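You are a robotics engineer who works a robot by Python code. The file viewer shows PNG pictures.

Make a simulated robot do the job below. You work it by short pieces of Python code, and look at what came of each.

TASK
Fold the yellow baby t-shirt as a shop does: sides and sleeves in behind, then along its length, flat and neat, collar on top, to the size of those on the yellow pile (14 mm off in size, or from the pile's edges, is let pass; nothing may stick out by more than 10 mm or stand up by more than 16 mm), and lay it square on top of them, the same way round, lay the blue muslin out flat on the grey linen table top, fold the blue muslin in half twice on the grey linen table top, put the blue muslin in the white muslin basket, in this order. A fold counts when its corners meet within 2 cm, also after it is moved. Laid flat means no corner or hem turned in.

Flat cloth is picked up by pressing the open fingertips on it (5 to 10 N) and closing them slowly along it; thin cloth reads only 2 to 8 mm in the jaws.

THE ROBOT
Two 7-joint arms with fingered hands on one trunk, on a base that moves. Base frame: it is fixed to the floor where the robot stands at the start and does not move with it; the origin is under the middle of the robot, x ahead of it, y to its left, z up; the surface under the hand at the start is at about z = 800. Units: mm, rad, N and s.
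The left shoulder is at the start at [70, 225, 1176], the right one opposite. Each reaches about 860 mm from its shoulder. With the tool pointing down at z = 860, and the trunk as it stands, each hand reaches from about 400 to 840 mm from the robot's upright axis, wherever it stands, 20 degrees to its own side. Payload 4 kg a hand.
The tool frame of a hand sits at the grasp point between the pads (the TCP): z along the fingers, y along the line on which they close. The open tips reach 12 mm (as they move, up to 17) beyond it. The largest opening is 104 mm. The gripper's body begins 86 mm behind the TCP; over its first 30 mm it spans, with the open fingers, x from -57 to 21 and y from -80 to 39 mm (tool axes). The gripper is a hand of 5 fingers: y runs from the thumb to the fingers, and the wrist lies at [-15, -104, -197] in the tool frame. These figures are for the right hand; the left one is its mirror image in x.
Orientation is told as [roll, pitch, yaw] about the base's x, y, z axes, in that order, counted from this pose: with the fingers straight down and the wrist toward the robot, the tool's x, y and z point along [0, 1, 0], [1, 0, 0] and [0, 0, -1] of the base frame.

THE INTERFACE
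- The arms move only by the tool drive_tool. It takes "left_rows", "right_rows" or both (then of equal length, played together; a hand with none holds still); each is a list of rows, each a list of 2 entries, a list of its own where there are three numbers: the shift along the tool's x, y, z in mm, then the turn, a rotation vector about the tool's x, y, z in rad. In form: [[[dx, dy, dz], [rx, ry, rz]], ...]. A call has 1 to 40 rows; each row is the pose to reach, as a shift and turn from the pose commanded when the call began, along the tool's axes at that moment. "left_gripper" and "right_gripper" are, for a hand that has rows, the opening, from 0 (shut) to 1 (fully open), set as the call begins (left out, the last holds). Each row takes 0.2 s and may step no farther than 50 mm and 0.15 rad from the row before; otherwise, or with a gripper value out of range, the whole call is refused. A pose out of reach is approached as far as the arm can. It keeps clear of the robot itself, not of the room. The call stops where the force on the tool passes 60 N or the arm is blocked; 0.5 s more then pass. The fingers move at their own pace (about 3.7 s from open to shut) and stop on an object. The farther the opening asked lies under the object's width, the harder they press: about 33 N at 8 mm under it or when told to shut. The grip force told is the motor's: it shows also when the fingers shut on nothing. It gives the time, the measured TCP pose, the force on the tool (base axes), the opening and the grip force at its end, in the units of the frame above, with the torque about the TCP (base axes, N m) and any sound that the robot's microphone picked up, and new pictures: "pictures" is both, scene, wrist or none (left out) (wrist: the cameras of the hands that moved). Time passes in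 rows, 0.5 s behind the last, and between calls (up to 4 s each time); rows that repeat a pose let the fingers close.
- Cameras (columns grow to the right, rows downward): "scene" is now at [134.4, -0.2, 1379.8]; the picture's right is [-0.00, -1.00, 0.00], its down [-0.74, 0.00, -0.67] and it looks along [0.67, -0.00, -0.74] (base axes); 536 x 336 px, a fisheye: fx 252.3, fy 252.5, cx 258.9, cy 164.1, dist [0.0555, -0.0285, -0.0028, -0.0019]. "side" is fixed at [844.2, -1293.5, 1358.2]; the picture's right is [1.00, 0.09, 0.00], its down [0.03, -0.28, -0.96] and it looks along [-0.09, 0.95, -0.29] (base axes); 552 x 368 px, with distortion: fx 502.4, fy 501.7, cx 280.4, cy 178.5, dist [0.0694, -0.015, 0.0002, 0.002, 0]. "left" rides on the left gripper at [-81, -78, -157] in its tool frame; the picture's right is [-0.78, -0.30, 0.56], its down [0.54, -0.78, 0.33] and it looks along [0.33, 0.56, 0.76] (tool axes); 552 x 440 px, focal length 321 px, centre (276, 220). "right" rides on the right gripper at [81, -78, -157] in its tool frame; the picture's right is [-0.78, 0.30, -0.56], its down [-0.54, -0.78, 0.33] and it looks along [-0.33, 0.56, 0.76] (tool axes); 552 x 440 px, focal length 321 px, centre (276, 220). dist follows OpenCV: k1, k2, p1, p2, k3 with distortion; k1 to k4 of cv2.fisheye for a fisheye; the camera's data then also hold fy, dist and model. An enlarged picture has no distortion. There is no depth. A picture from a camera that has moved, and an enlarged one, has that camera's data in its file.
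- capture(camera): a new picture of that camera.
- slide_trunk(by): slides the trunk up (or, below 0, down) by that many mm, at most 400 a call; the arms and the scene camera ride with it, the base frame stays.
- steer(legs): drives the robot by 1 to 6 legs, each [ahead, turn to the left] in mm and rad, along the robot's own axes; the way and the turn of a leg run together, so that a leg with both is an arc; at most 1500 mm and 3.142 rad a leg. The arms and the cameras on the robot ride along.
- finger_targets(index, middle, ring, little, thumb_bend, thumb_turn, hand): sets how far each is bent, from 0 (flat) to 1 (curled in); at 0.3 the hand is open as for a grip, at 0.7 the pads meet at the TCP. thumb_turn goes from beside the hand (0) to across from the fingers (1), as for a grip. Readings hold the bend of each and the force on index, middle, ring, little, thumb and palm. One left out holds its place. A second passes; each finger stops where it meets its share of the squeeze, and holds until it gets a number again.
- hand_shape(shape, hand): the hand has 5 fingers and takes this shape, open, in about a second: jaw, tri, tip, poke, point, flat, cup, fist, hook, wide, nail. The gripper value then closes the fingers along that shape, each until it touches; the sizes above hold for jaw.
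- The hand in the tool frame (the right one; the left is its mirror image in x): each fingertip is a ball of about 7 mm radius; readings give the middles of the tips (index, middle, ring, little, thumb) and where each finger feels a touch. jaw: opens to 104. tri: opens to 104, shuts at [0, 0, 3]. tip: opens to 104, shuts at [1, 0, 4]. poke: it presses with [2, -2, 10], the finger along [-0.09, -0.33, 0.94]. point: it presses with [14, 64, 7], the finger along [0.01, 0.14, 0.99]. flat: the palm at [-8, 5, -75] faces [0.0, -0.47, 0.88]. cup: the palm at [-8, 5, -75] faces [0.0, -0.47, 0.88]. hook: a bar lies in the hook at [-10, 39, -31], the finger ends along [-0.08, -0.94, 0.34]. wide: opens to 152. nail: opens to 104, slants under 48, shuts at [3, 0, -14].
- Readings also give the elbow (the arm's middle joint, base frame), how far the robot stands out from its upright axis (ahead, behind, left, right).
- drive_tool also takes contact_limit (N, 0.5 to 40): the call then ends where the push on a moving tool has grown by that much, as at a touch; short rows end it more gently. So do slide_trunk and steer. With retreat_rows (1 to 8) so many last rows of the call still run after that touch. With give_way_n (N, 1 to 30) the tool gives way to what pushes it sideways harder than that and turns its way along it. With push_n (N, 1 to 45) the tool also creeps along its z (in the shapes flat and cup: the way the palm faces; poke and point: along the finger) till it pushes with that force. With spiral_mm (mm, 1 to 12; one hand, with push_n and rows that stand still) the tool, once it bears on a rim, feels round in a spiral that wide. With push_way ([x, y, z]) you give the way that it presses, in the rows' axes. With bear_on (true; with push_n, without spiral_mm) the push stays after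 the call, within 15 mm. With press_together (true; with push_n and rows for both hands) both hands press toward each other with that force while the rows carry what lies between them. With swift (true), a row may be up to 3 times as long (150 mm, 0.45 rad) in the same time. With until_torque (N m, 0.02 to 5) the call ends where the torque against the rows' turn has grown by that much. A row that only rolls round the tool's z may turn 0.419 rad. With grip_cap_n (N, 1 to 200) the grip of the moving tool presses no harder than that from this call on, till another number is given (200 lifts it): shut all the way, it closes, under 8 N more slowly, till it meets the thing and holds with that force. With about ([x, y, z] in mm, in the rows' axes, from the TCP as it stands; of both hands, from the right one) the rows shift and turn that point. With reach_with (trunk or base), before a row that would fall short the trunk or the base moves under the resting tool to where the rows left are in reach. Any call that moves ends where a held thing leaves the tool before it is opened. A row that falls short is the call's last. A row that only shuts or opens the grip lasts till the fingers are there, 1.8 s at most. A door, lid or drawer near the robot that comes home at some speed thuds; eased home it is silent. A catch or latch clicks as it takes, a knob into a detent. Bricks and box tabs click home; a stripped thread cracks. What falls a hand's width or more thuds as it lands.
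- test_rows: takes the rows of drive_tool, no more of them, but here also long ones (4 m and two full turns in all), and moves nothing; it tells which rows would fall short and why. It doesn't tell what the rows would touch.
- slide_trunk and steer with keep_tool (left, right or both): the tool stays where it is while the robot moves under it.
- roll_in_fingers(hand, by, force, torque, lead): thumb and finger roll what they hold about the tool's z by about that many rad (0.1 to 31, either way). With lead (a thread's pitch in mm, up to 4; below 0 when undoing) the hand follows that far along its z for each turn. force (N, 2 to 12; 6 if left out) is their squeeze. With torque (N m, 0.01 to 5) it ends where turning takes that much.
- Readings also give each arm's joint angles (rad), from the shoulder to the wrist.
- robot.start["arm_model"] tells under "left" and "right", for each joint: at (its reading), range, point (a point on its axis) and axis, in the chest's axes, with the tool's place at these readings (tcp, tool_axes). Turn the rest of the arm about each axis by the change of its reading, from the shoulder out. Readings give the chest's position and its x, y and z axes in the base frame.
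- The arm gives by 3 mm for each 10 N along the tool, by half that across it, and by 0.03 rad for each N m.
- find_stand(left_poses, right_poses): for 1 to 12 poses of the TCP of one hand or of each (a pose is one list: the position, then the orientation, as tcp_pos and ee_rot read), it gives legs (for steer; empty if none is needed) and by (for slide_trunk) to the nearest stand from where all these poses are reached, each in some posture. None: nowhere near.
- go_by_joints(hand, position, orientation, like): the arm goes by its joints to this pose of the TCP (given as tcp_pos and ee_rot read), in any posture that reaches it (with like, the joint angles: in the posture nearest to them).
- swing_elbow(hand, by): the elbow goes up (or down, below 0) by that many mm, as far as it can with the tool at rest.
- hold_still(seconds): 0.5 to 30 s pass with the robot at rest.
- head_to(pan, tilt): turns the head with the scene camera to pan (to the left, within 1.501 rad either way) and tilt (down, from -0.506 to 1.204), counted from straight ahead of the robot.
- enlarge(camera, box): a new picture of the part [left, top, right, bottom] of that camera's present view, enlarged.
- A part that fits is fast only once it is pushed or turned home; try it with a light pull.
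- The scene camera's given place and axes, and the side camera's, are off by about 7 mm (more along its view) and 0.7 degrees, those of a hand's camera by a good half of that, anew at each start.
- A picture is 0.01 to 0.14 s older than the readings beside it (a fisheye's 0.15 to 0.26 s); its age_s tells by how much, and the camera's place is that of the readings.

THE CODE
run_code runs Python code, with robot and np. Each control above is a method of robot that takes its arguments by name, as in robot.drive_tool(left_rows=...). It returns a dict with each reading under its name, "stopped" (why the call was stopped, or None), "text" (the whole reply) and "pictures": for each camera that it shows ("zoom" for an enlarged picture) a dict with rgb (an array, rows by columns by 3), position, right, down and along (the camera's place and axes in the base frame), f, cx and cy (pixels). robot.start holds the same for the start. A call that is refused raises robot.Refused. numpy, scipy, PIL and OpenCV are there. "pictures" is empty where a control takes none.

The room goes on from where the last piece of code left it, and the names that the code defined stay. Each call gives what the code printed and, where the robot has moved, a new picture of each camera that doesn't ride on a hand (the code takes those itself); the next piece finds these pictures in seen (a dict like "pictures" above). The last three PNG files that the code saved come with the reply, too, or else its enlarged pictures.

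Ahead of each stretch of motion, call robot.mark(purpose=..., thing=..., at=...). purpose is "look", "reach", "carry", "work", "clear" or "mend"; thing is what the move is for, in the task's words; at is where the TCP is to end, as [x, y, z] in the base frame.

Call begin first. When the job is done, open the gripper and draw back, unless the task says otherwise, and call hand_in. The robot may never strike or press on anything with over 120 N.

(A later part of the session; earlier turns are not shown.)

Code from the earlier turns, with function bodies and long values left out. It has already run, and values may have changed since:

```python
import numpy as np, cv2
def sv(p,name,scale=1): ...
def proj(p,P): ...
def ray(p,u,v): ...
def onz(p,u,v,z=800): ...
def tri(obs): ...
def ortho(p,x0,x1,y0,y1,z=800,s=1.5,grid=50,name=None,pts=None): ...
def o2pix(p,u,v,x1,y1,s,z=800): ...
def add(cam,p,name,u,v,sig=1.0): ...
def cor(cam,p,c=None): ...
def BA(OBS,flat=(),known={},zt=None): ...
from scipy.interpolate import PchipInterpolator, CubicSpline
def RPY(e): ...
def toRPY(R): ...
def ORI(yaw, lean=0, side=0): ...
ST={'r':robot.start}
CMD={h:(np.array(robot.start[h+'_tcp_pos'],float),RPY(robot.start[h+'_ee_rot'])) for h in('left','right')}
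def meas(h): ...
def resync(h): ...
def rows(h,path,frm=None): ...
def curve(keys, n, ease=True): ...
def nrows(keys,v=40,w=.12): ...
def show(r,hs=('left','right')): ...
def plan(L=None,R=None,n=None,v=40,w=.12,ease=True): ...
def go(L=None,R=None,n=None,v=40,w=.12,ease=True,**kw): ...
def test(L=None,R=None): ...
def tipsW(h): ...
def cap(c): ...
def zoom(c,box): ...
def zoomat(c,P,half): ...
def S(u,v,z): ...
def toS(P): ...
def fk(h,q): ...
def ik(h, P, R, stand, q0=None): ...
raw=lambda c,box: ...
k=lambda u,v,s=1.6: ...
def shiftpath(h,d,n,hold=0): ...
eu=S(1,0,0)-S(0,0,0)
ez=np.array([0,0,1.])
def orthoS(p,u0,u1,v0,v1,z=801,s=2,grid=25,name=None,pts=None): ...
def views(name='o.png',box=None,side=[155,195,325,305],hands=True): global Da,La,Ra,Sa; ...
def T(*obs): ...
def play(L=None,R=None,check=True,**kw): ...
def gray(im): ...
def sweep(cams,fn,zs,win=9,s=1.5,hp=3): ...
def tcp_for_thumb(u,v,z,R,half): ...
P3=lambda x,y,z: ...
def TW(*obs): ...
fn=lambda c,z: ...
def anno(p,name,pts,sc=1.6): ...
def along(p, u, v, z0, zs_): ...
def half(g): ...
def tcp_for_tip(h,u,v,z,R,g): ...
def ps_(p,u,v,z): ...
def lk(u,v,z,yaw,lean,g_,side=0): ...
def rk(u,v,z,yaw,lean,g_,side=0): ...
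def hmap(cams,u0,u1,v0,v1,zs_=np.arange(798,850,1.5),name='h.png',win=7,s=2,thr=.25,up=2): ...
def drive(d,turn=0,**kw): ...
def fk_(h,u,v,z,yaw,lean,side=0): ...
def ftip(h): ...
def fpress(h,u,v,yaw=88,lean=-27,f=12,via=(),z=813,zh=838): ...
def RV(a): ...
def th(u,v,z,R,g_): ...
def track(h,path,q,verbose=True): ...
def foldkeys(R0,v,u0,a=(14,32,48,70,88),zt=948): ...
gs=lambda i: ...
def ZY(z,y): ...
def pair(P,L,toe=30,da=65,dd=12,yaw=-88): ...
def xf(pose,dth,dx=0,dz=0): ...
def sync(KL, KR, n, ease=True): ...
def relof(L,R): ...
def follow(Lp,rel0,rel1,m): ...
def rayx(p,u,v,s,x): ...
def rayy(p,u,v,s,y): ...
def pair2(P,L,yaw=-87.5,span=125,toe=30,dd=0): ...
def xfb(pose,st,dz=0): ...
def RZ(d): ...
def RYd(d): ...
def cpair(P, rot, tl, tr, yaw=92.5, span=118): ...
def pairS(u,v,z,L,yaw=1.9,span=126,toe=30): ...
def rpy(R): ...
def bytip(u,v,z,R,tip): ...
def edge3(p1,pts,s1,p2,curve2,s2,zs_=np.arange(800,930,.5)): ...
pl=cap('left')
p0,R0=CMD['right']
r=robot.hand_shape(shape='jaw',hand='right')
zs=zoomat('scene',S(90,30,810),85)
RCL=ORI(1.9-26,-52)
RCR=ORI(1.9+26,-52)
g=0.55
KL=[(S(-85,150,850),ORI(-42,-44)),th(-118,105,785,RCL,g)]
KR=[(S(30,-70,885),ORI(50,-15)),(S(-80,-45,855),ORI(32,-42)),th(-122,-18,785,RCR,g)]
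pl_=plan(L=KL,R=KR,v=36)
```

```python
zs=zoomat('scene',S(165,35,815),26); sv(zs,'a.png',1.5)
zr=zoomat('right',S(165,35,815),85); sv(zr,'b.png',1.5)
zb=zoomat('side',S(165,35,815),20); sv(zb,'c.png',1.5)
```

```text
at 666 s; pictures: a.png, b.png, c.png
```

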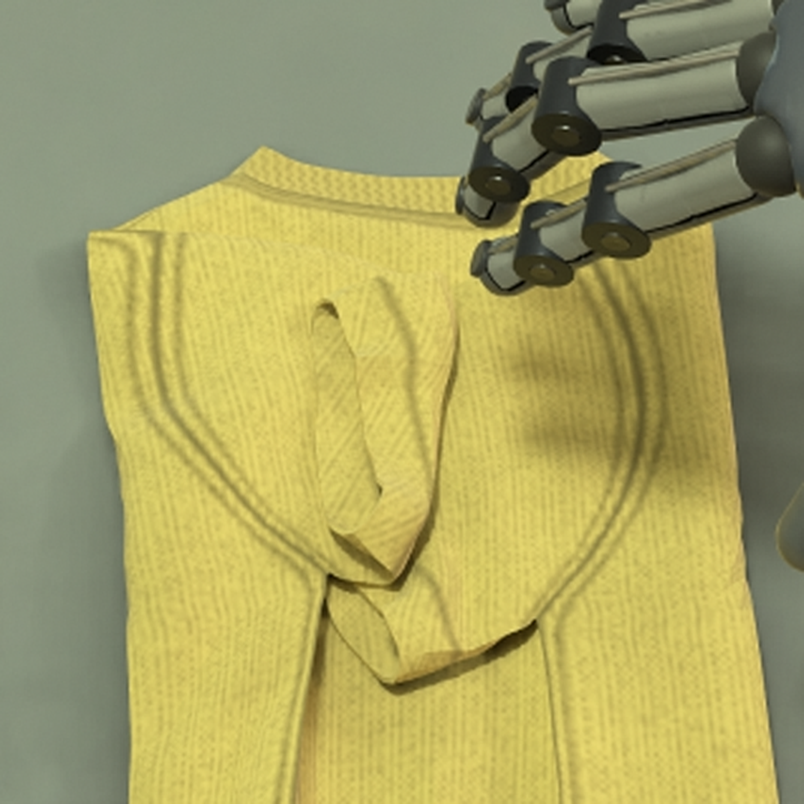

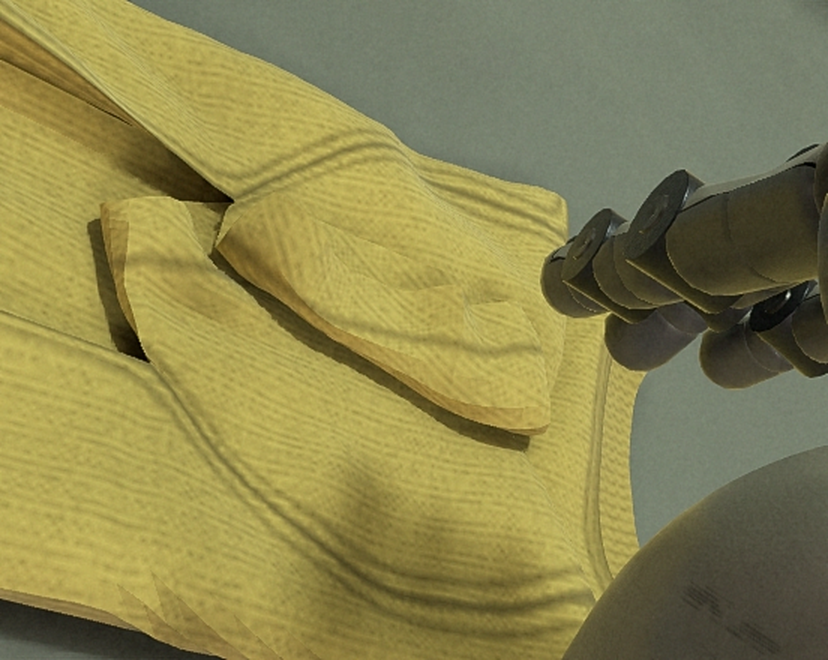

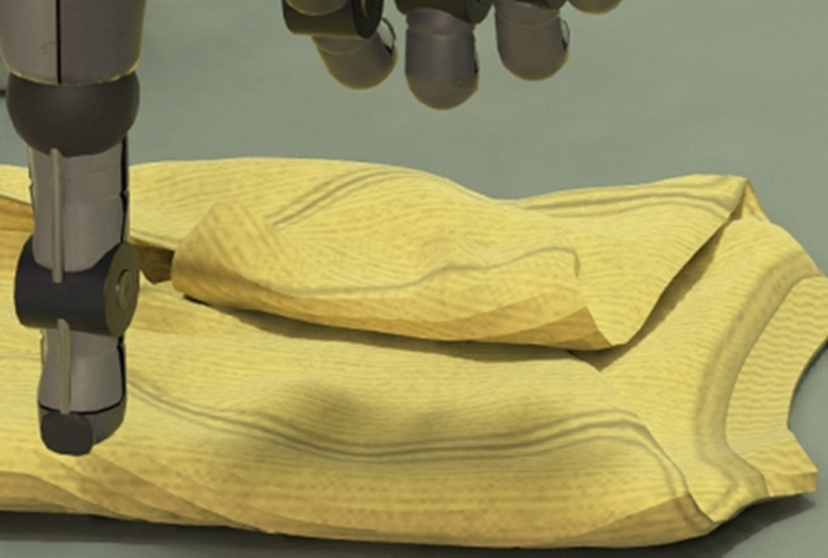

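```python
ps=cap('scene'); orthoS(ps,-130,300,-130,200,s=2,name='a.png')
sv(ps,'b.png',2)
sv(zoomat('side',S(80,30,800),110),'c.png')
```

```text
at 666 s; pictures: a.png, b.png, c.png
```

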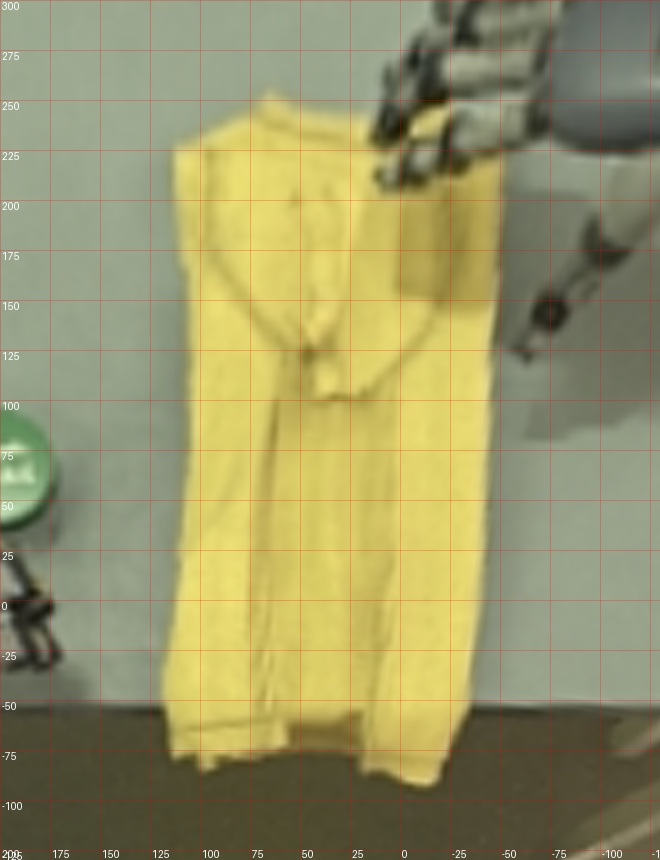

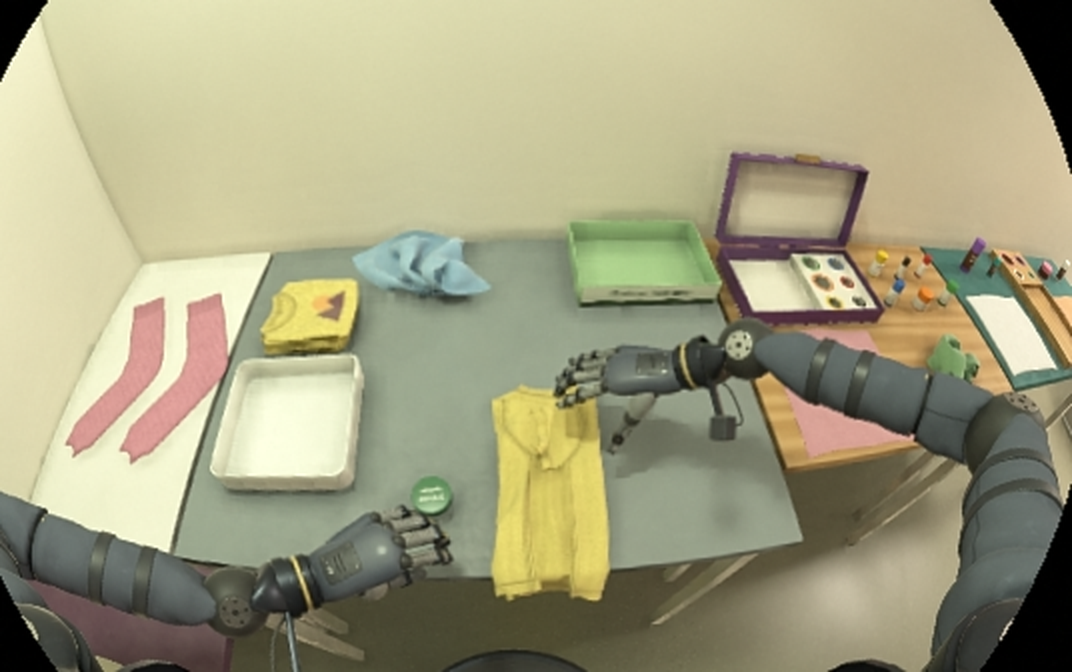

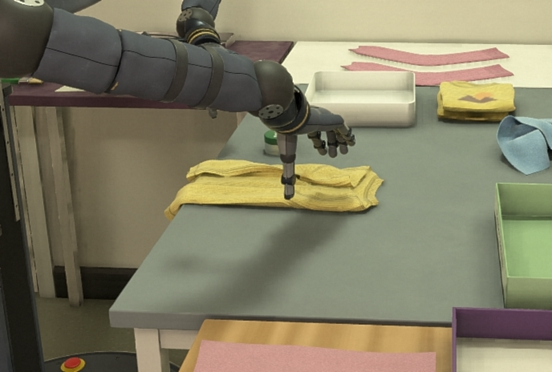

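```python
RCL=ORI(1.9-26,-52); RCR=ORI(1.9+26,-52); g=0.55
KL=[(S(-85,150,850),ORI(-42,-44)),th(-118,105,785,RCL,g)]
KR=[(S(30,-70,885),ORI(50,-15)),(S(-80,-45,855),ORI(32,-42)),th(-122,-18,785,RCR,g)]
robot.mark(purpose='reach',thing='yellow baby t-shirt hem corners',at=KL[-1][0].tolist())
r=go(L=KL,R=KR,lg=g,rg=g); show(r)
pl=cap('left'); pr=cap('right'); sv(pl,'a.png',1.6); sv(pr,'b.png',1.6)
zs=zoomat('side',S(-70,40,790),55); sv(zs,'c.png',1.6)
for h in('left','right'):
    t=tipsW(h); print(h,np.c_[toS(t),t[:,2]].round(0))
```

```text
t 669.5 stopped None
  left [352.6, -11.1, 816.3] [-0.   -0.91 -0.42] F [-1.6, -0.6, 1.9] w 56.3 g 0.1 ff [0.0, 0.1, 0.0, 0.0, 0.1, 0.0]
  right [351.0, -117.3, 813.6] [-0.02 -0.91  0.5 ] F [-0.4, -1.5, -1.0] w 57.4 g 0.1 ff [0.1, 0.1, 0.1, 0.0, 0.0, 0.0]
t 669.5 stopped None
  left [352.6, -11.1, 816.3] [-0.   -0.91 -0.42] F [-1.6, -0.6, 1.9] w 56.3 g 0.1 ff [0.0, 0.1, 0.0, 0.0, 0.1, 0.0]
  right [351.0, -117.3, 813.6] [-0.02 -0.91  0.5 ] F [-0.4, -1.5, -1.0] w 57.4 g 0.1 ff [0.1, 0.1, 0.1, 0.0, 0.0, 0.0]
left [[ -81.   79.  841.]
 [ -74.   95.  841.]
 [ -69.  109.  845.]
 [ -69.  129.  854.]
 [-118.  105.  786.]]
right [[ -87.    6.  840.]
 [ -78.   -9.  840.]
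 [ -74.  -25.  843.]
 [ -75.  -43.  851.]
 [-124.  -19.  783.]]
at 669 s; pictures: scene, side, a.png, b.png, c.png
```

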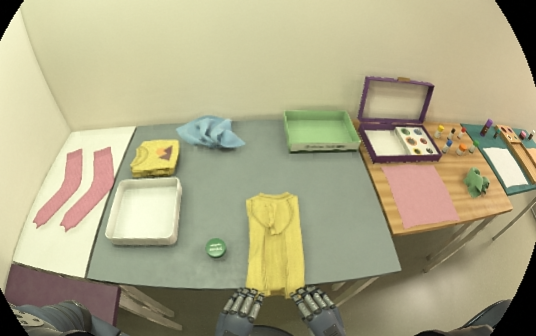

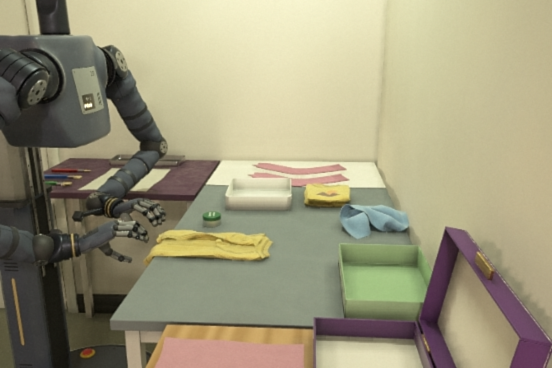

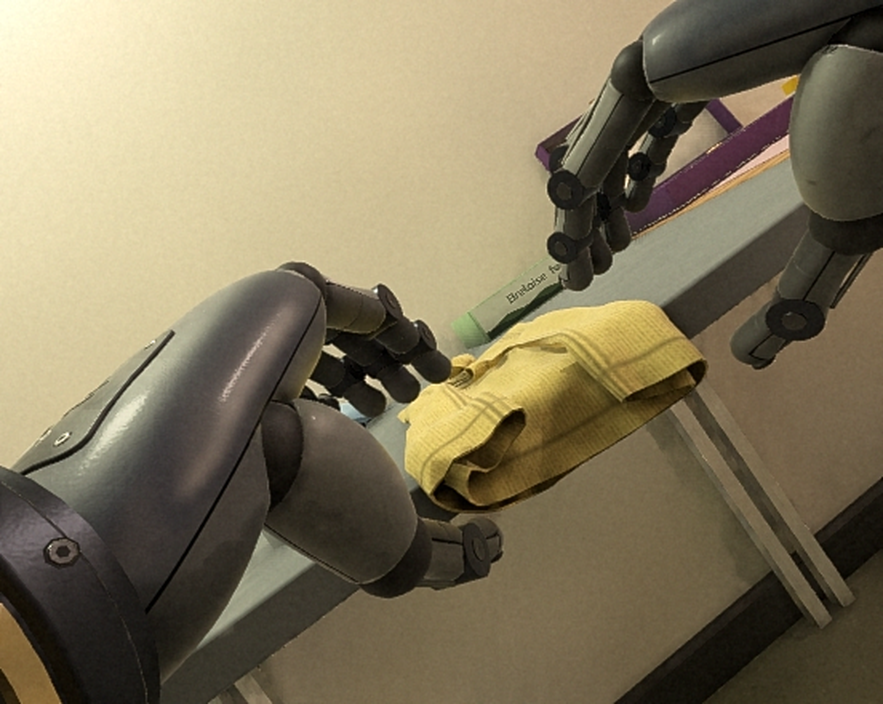

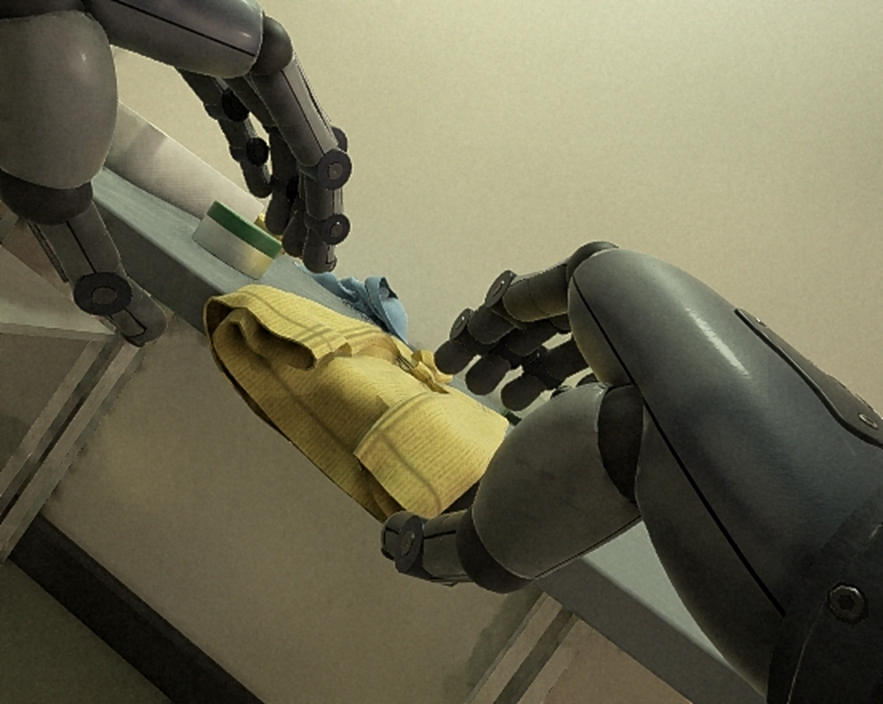

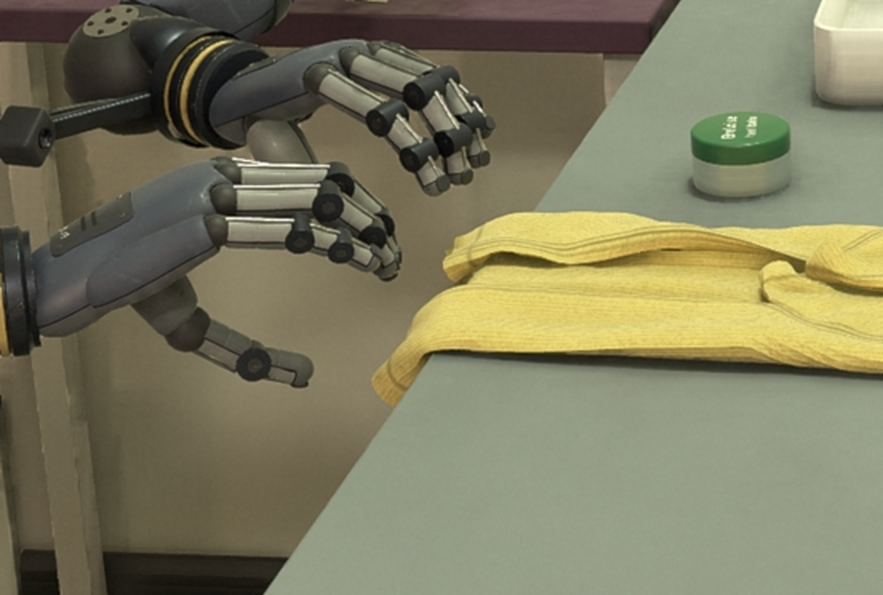

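```python
zl=zoom('left',[240,170,460,345]); zr=zoom('right',[110,160,330,335]); sv(zl,'a.png',1.6); sv(zr,'b.png',1.6)
print('flap corner R',T((pl,625,398,1.6),(pr,356,456,1.6)))
print('flap corner L',T((pl,522,409,1.6),(pr,312,368,1.6)))
edge3(pl,[(440,500),(465,512),(500,507),(550,484),(620,437),(690,393)],1.6,pr,[(205,320),(215,355),(250,400),(290,440),(340,488),(385,520),(420,520)],1.6,np.arange(740,830,.5))
```

```text
flap corner R (array([-77.3,  15.3, 780.5]), array([0.7, 0.7]))
flap corner L (array([-70.9,  55.8, 800.7]), array([1.5, 1.5]))
(440, 500) [-74. 109. 792.] 5.6
(465, 512) [-67. 104. 779.] 0.2
(500, 507) [-48.  89. 764.] 0.2
(550, 484) [  2.  55. 740.] 0.4
(620, 437) [-26.  11. 748.] 0.0
(690, 393) [-117.    8.  779.] 2.3
at 669 s; pictures: a.png, b.png
```

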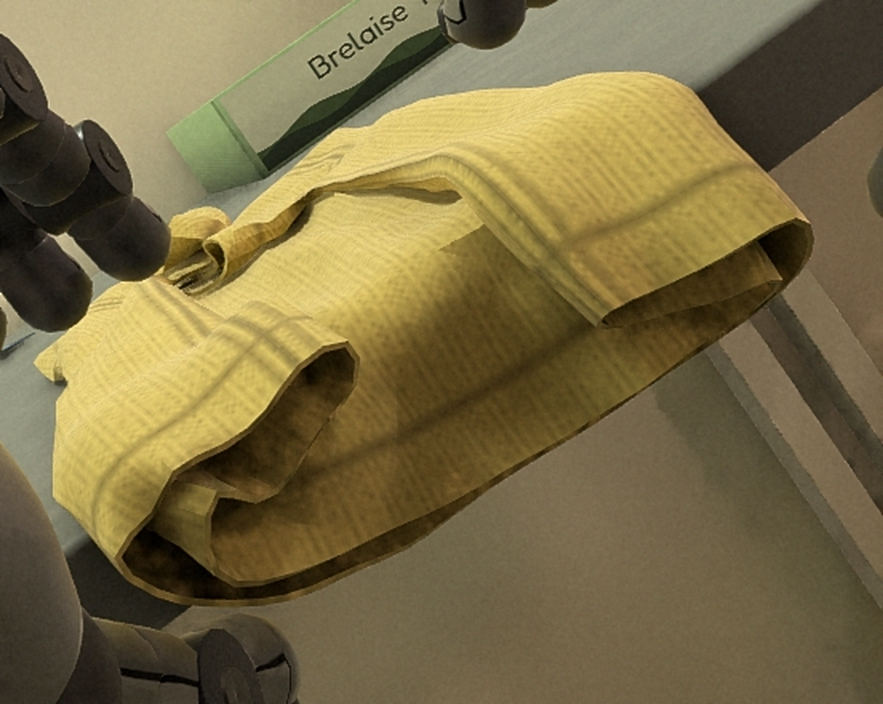

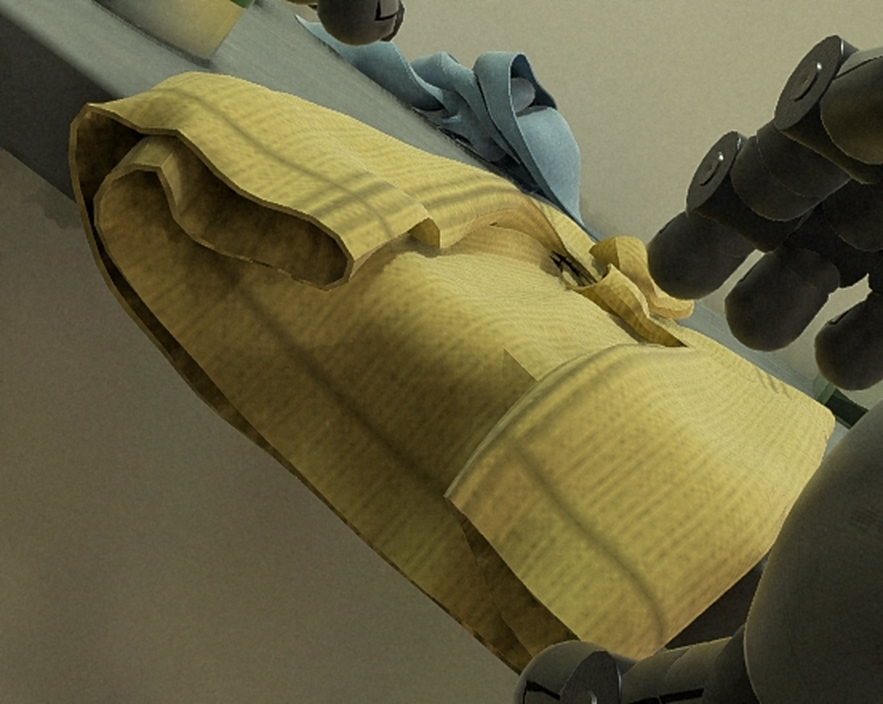

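```python
zs=zoomat('scene',S(-65,45,785),45); sv(zs,'a.png',1.6)
print(toS(zl['position']),zl['position'][2],toS(zs['position']),zs['position'][2])
for u,v in [(130,575),(200,603),(300,592),(420,540),(560,450),(680,365),(780,300),(812,240)]:
    o=[]
    for uu in (-58,-66,-74,-82):
        d_=ray(zl,*k(u,v,1.6)); t=(uu-toS(zl['position'])[0])/(d_@eu); X=zl['position']+d_*t
        q=proj(zs,X)*1.6; o.append((uu,int(toS(X)[1]),int(X[2]),int(q[0]),int(q[1])))
    print((u,v),o)
```

```text
[-300.22529265   97.85478317] 851.9110010411464 [-221.77076752   96.34677055] 1463.183690413415
(130, 575) [(-58, 111, 788, 210, 366), (-66, 111, 790, 211, 392), (-74, 111, 792, 213, 418), (-82, 110, 794, 215, 444)]
(200, 603) [(-58, 104, 776, 233, 375), (-66, 104, 778, 234, 400), (-74, 103, 781, 236, 425), (-82, 103, 783, 237, 451)]
(300, 592) [(-58, 87, 766, 283, 380), (-66, 88, 769, 283, 405), (-74, 88, 772, 283, 430), (-82, 88, 775, 283, 455)]
(420, 540) [(-58, 63, 760, 354, 381), (-66, 64, 763, 353, 405), (-74, 65, 766, 351, 430), (-82, 66, 769, 350, 455)]
(560, 450) [(-58, 30, 757, 449, 378), (-66, 32, 760, 446, 402), (-74, 35, 763, 442, 427), (-82, 37, 767, 439, 452)]
(680, 365) [(-58, 0, 756, 535, 375), (-66, 4, 759, 530, 399), (-74, 7, 762, 525, 423), (-82, 10, 766, 519, 449)]
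(780, 300) [(-58, -23, 754, 606, 372), (-66, -19, 757, 599, 396), (-74, -15, 761, 592, 421), (-82, -11, 764, 585, 446)]
(812, 240) [(-58, -36, 760, 645, 366), (-66, -32, 763, 637, 390), (-74, -27, 766, 629, 415), (-82, -23, 769, 622, 441)]
at 669 s; pictures: a.png
```

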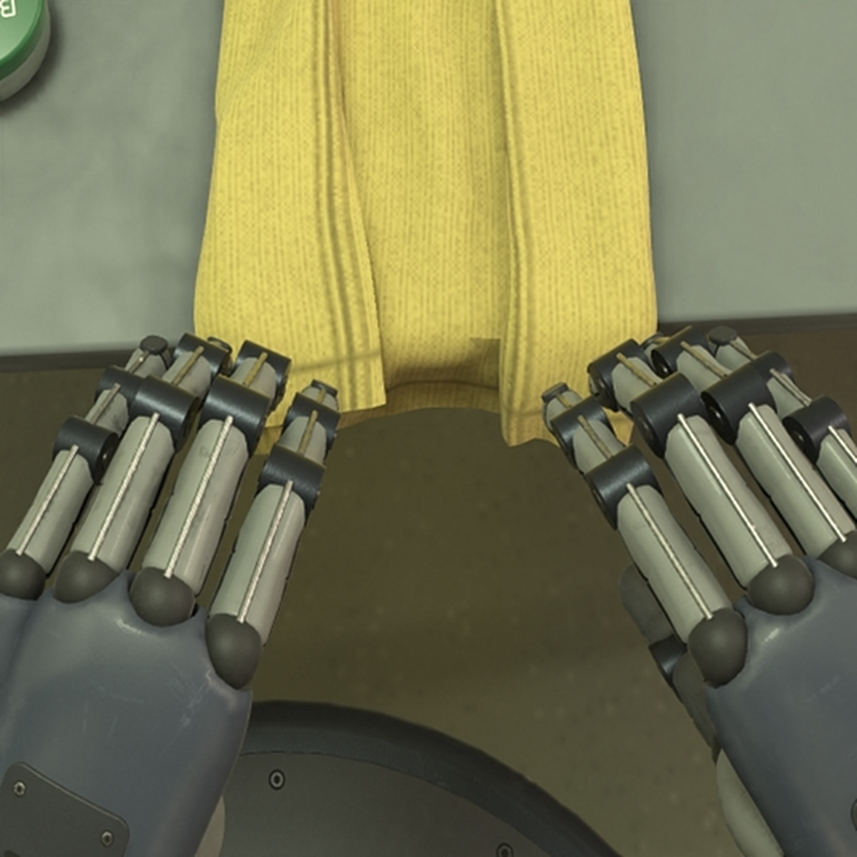

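```python
RL2=ORI(1.9-26,-58); RR2=ORI(1.9+26,-58); g=0.85
KL=[th(-100,101,762,RL2,g),th(-62,98,760,RL2,g)]
KR=[th(-104,-16,747,RR2,g),th(-62,-13,745,RR2,g)]
robot.mark(purpose='reach',thing='yellow baby t-shirt hem corners',at=KL[-1][0].tolist())
r=play(**sync(KL,KR,9),lg=g,rg=g)
pl=cap('left'); pr=cap('right'); sv(pl,'a.png',1.6); sv(pr,'b.png',1.6)
zs=zoomat('side',S(-70,40,790),45); sv(zs,'c.png',1.6)
for h in('left','right'):
    t=tipsW(h); print(h,np.c_[toS(t),t[:,2]].round(0))
```

```text
t 671.8 stopped None
  left [412.9, -18.0, 805.9] [-0.   -1.01 -0.42] F [-2.7, -1.4, 3.2] w 87.8 g 0.2 ff [0.0, 0.1, 0.1, 0.1, 0.0, 0.0]
  right [415.9, -108.8, 788.3] [-0.02 -1.01  0.5 ] F [-1.5, -2.6, -0.2] w 89.9 g 0.0 ff [0.1, 0.1, 0.0, 0.0, 0.0, 0.0]
left [[-16.  68. 847.]
 [ -9.  83. 846.]
 [ -4.  98. 850.]
 [-10. 120. 858.]
 [-63.  97. 760.]]
right [[-16.  15. 829.]
 [ -8.  -0. 829.]
 [ -4. -16. 832.]
 [-10. -36. 841.]
 [-64. -15. 742.]]
at 672 s; pictures: scene, side, a.png, b.png, c.png
```

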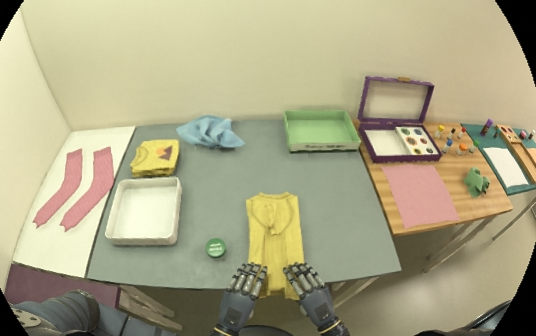

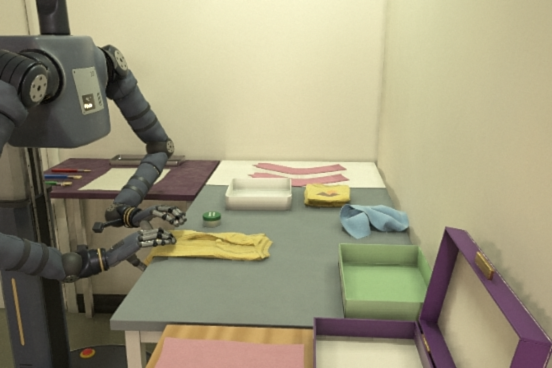

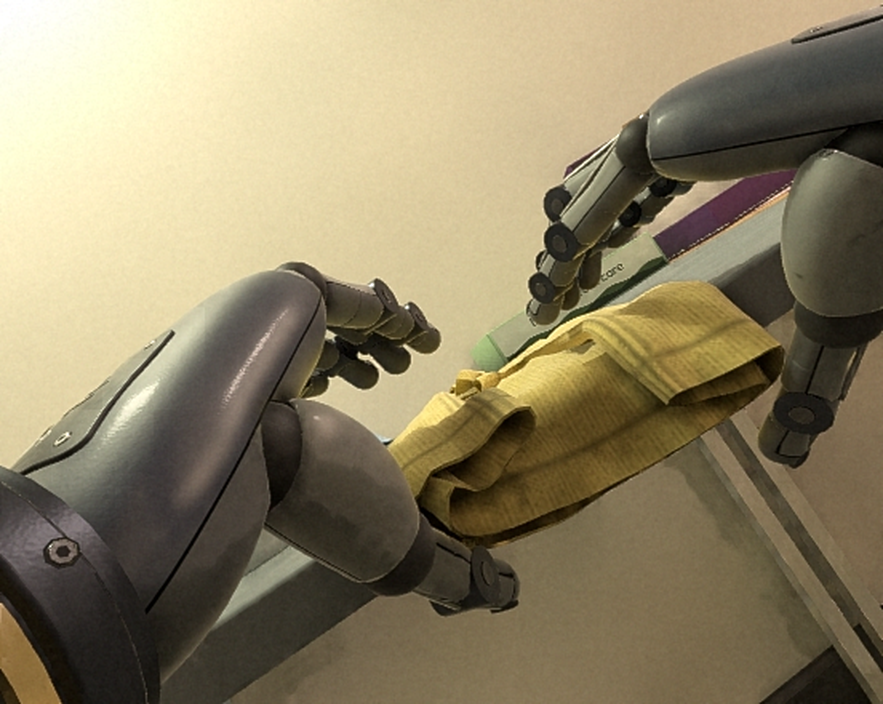

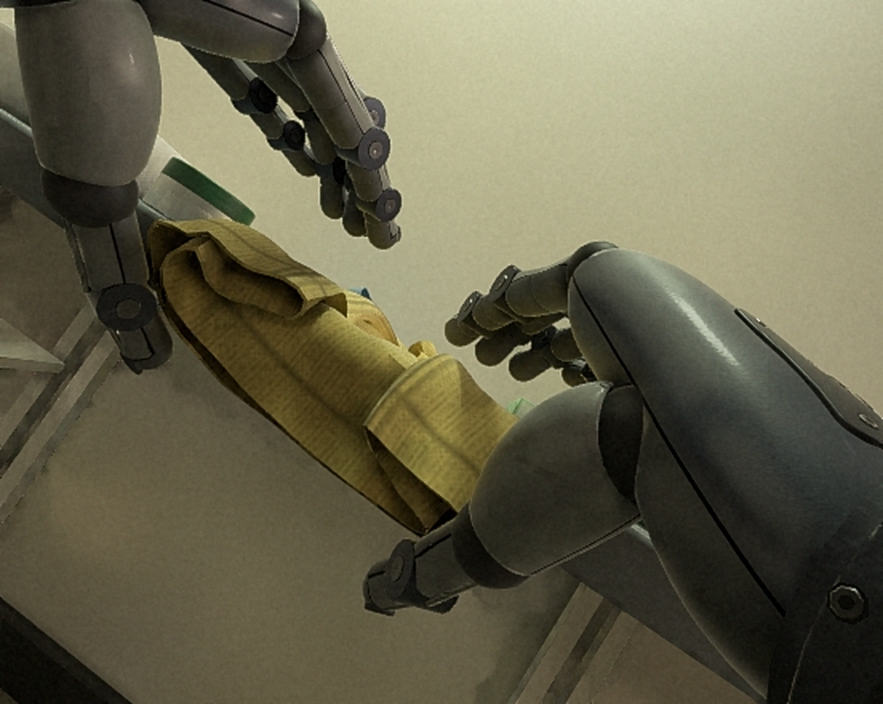

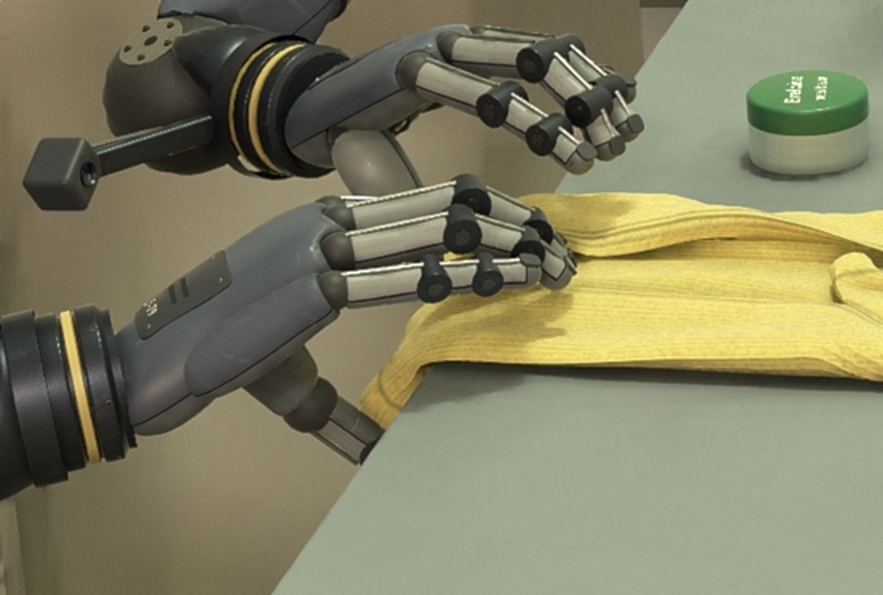

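```python
def thpath(keys,R,g0,g1,n,rate=0.054):
    K=np.array(keys,float); d=np.r_[0,np.cumsum(np.linalg.norm(np.diff(K,axis=0),axis=1))]; f=PchipInterpolator(d/d[-1],K)
    out=[]
    for i in range(n):
        s=(i+1)/n; gg=max(g1,g0-rate*(i+1)) if g1<g0 else min(g1,g0+rate*(i+1))
        out.append(th(*f(s),R,gg))
    return out
PL=thpath([(-62,98,760),(-63,98,778),(-67,98,797)],RL2,.85,.33,10)
PR=thpath([(-62,-13,745),(-65,-12,765),(-71,-11,785),(-72,-10,799)],RR2,.85,.33,10)
robot.mark(purpose='reach',thing='yellow baby t-shirt hem corners',at=PL[-1][0].tolist())
r=play(L=PL,R=PR,lg=.33,rg=.33)
zl=zoom('left',[220,130,500,360]); zr=zoom('right',[52,130,332,360]); sv(zl,'a.png',1.6); sv(zr,'b.png',1.6)
zs=zoomat('side',S(-70,40,790),45); sv(zs,'c.png',1.6)
for h in('left','right'):
    t=tipsW(h); print(h,np.c_[toS(t),t[:,2]].round(0))
```

```text
t 674.3 stopped stopped in row 10 (right hand): the held thing left the tool; the commanded pose is now the measured one
  left [395.6, -11.8, 819.6] [-0.   -1.01 -0.42] F [-0.9, -1.1, 1.9] w 33.6 g 0.0 ff [0.0, 0.0, 0.0, 0.0, 0.0, 0.1]
  right [392.8, -112.1, 819.8] [-0.02 -1.01  0.5 ] F [-1.8, -1.8, -1.4] w 27.6 g 0.1 ff [0.0, 0.0, 0.1, 0.0, 0.0, 0.1]
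left [[-46.  81. 838.]
 [-38.  95. 838.]
 [-35. 112. 840.]
 [-36. 130. 847.]
 [-67.  98. 796.]]
right [[-53.   6. 837.]
 [-45. -10. 837.]
 [-42. -26. 838.]
 [-44. -45. 845.]
 [-73. -11. 797.]]
at 674 s; pictures: scene, side, a.png, b.png, c.png
```

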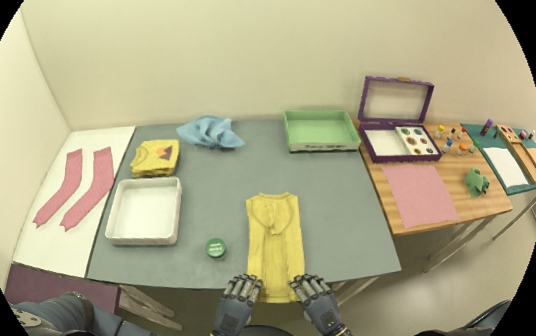

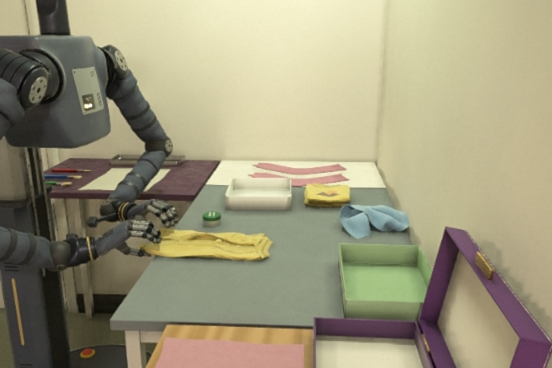

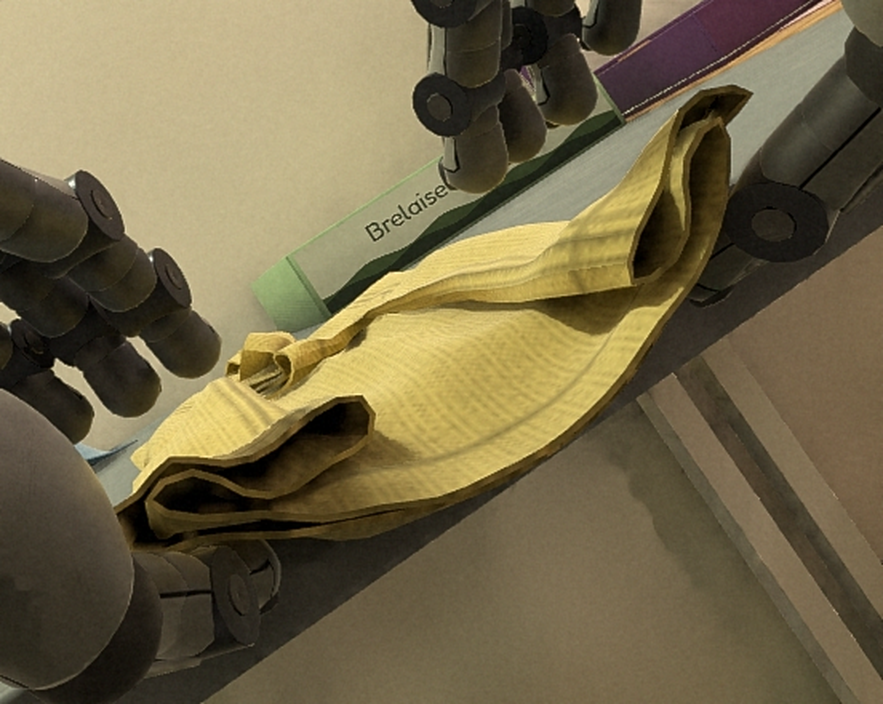

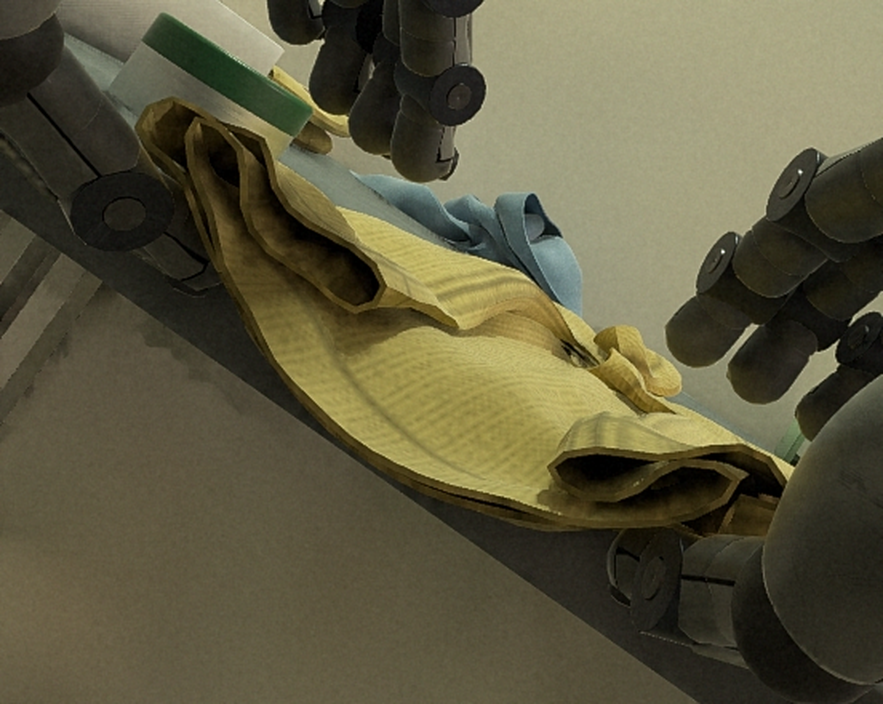

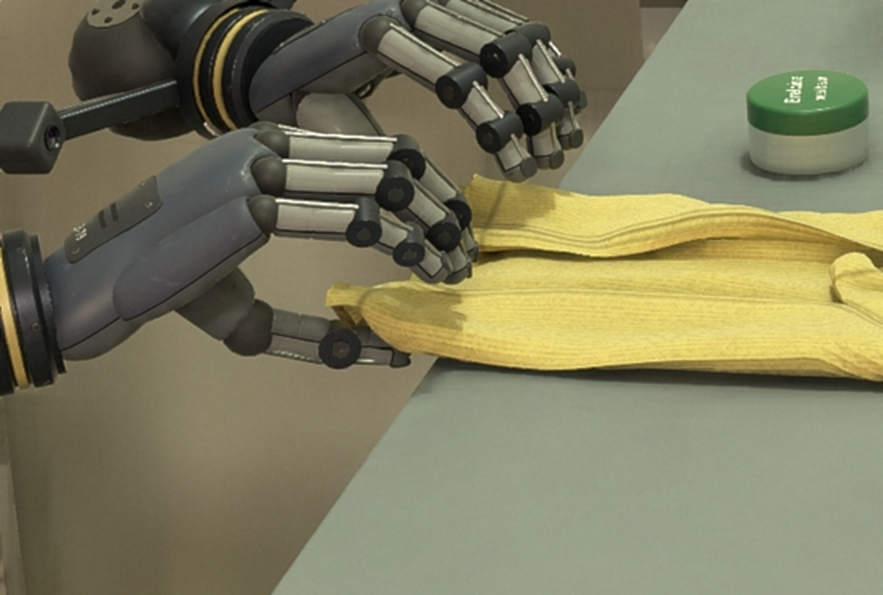

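```python
zs=zoomat('side',S(-85,-15,810),22); sv(zs,'a.png',1.6)
zl2=zoom('left',[400,130,500,230]); sv(zl2,'b.png',1.6)
zc=zoomat('scene',S(-75,45,805),45); sv(zc,'c.png',1.6)
print('flap R',T((zl,633,287,1.6),(zr,553,465,1.6)),'flap L',T((zl,372,403,1.6),(zr,381,285,1.6)))
```

```text
flap R (array([-89.7,  10.4, 803.9]), array([1.6, 1.6])) flap L (array([-75.5,  58.7, 810.7]), array([1.6, 1.6]))
at 674 s; pictures: a.png, b.png, c.png
```

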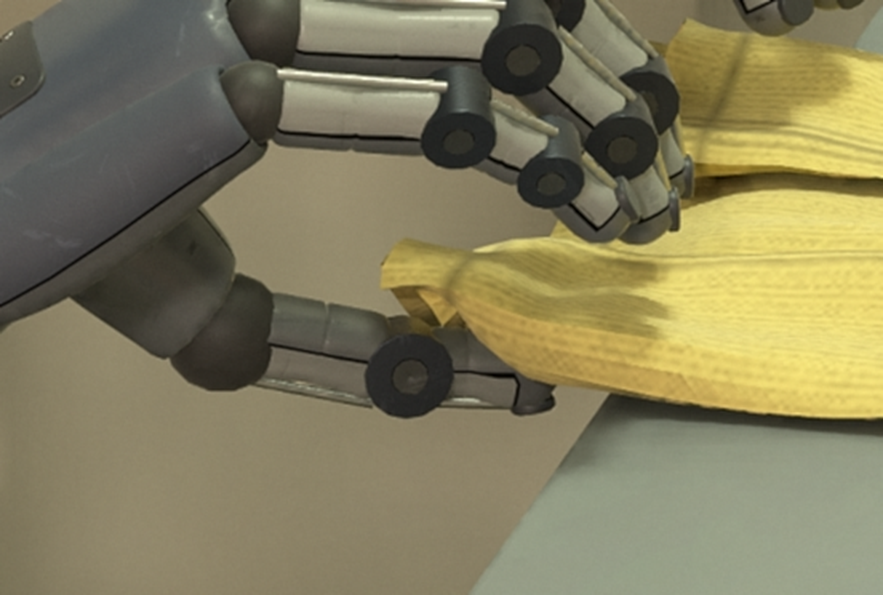

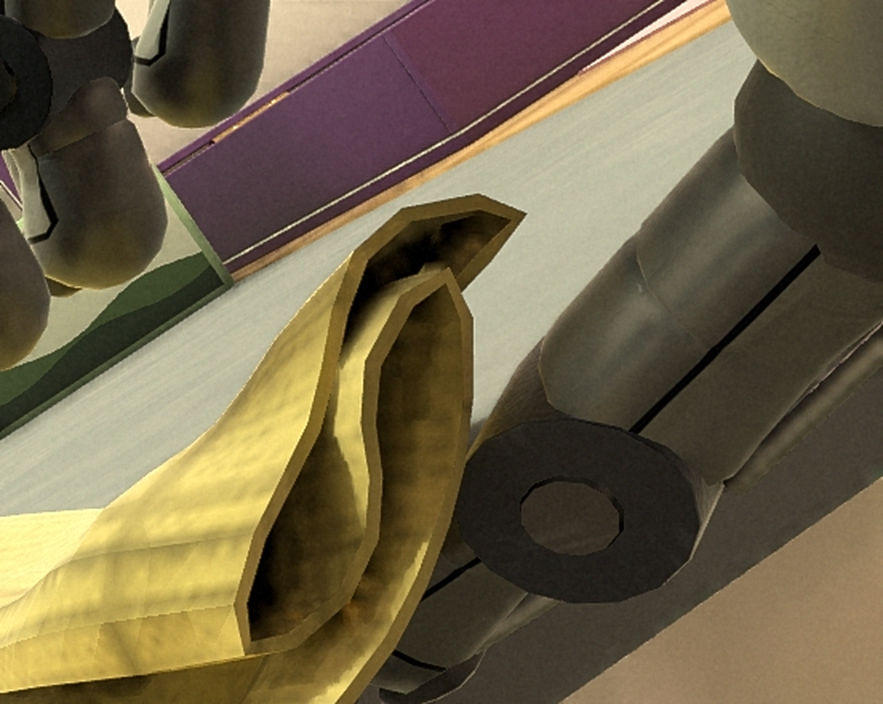

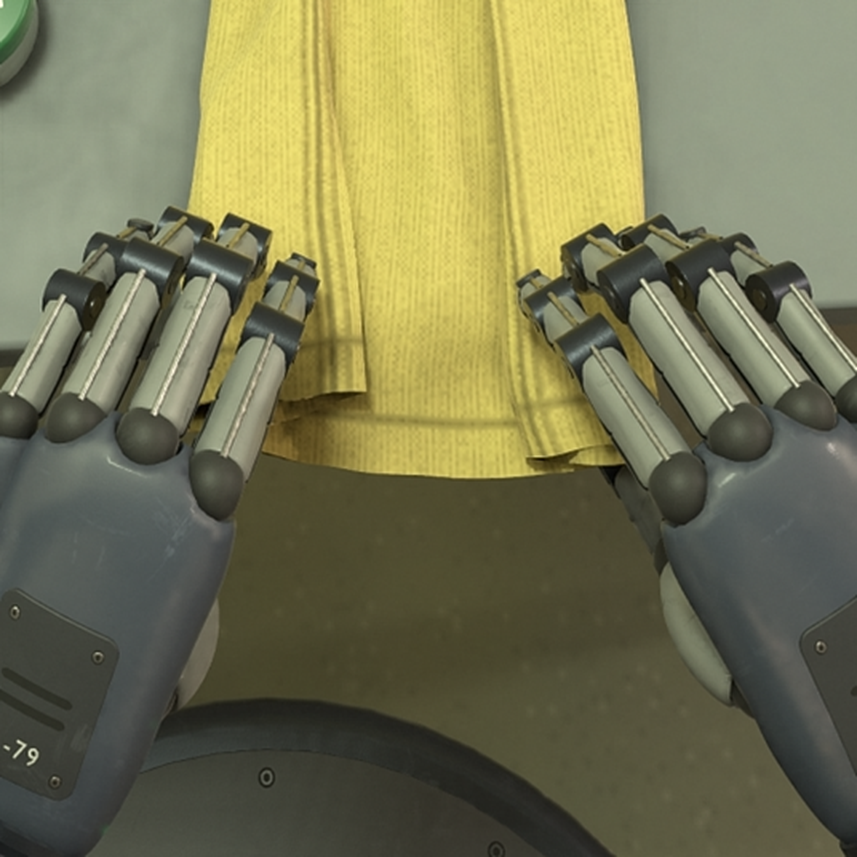

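```python
robot.mark(purpose='work',thing='yellow baby t-shirt hem corners',at=CMD['left'][0].tolist())
r=play(L=shiftpath('left',-2*eu-3*ez,4,3),R=shiftpath('right',-2*eu-3*ez,4,3),lg=0,rg=0,grip_cap_n=14)
zl=zoom('left',[220,130,500,360]); zr=zoom('right',[52,130,332,360]); sv(zl,'a.png',1.6); sv(zr,'b.png',1.6)
zs=zoomat('side',S(-70,40,790),45); sv(zs,'c.png',1.6)
for h in('left','right'):
    t=tipsW(h); print(h,np.c_[toS(t),t[:,2]].round(0))
```

```text
t 677.6 stopped None
  left [393.5, -12.1, 817.1] [-0.   -1.01 -0.42] F [-1.1, -1.4, 3.3] w 0.0 g 14.1 ff [0.0, 0.0, 0.1, 0.0, 0.1, 0.0]
  right [390.6, -112.6, 816.8] [-0.02 -1.01  0.5 ] F [-1.5, -1.7, -1.1] w 0.0 g 14.3 ff [0.1, 0.0, 0.0, 0.0, 0.0, 0.0]
left [[-62.  82. 815.]
 [-47.  99. 819.]
 [-47. 118. 817.]
 [-49. 136. 825.]
 [-60.  97. 809.]]
right [[-67.   2. 815.]
 [-56. -14. 817.]
 [-54. -31. 817.]
 [-57. -49. 825.]
 [-68.  -9. 805.]]
at 678 s; pictures: scene, side, a.png, b.png, c.png
```

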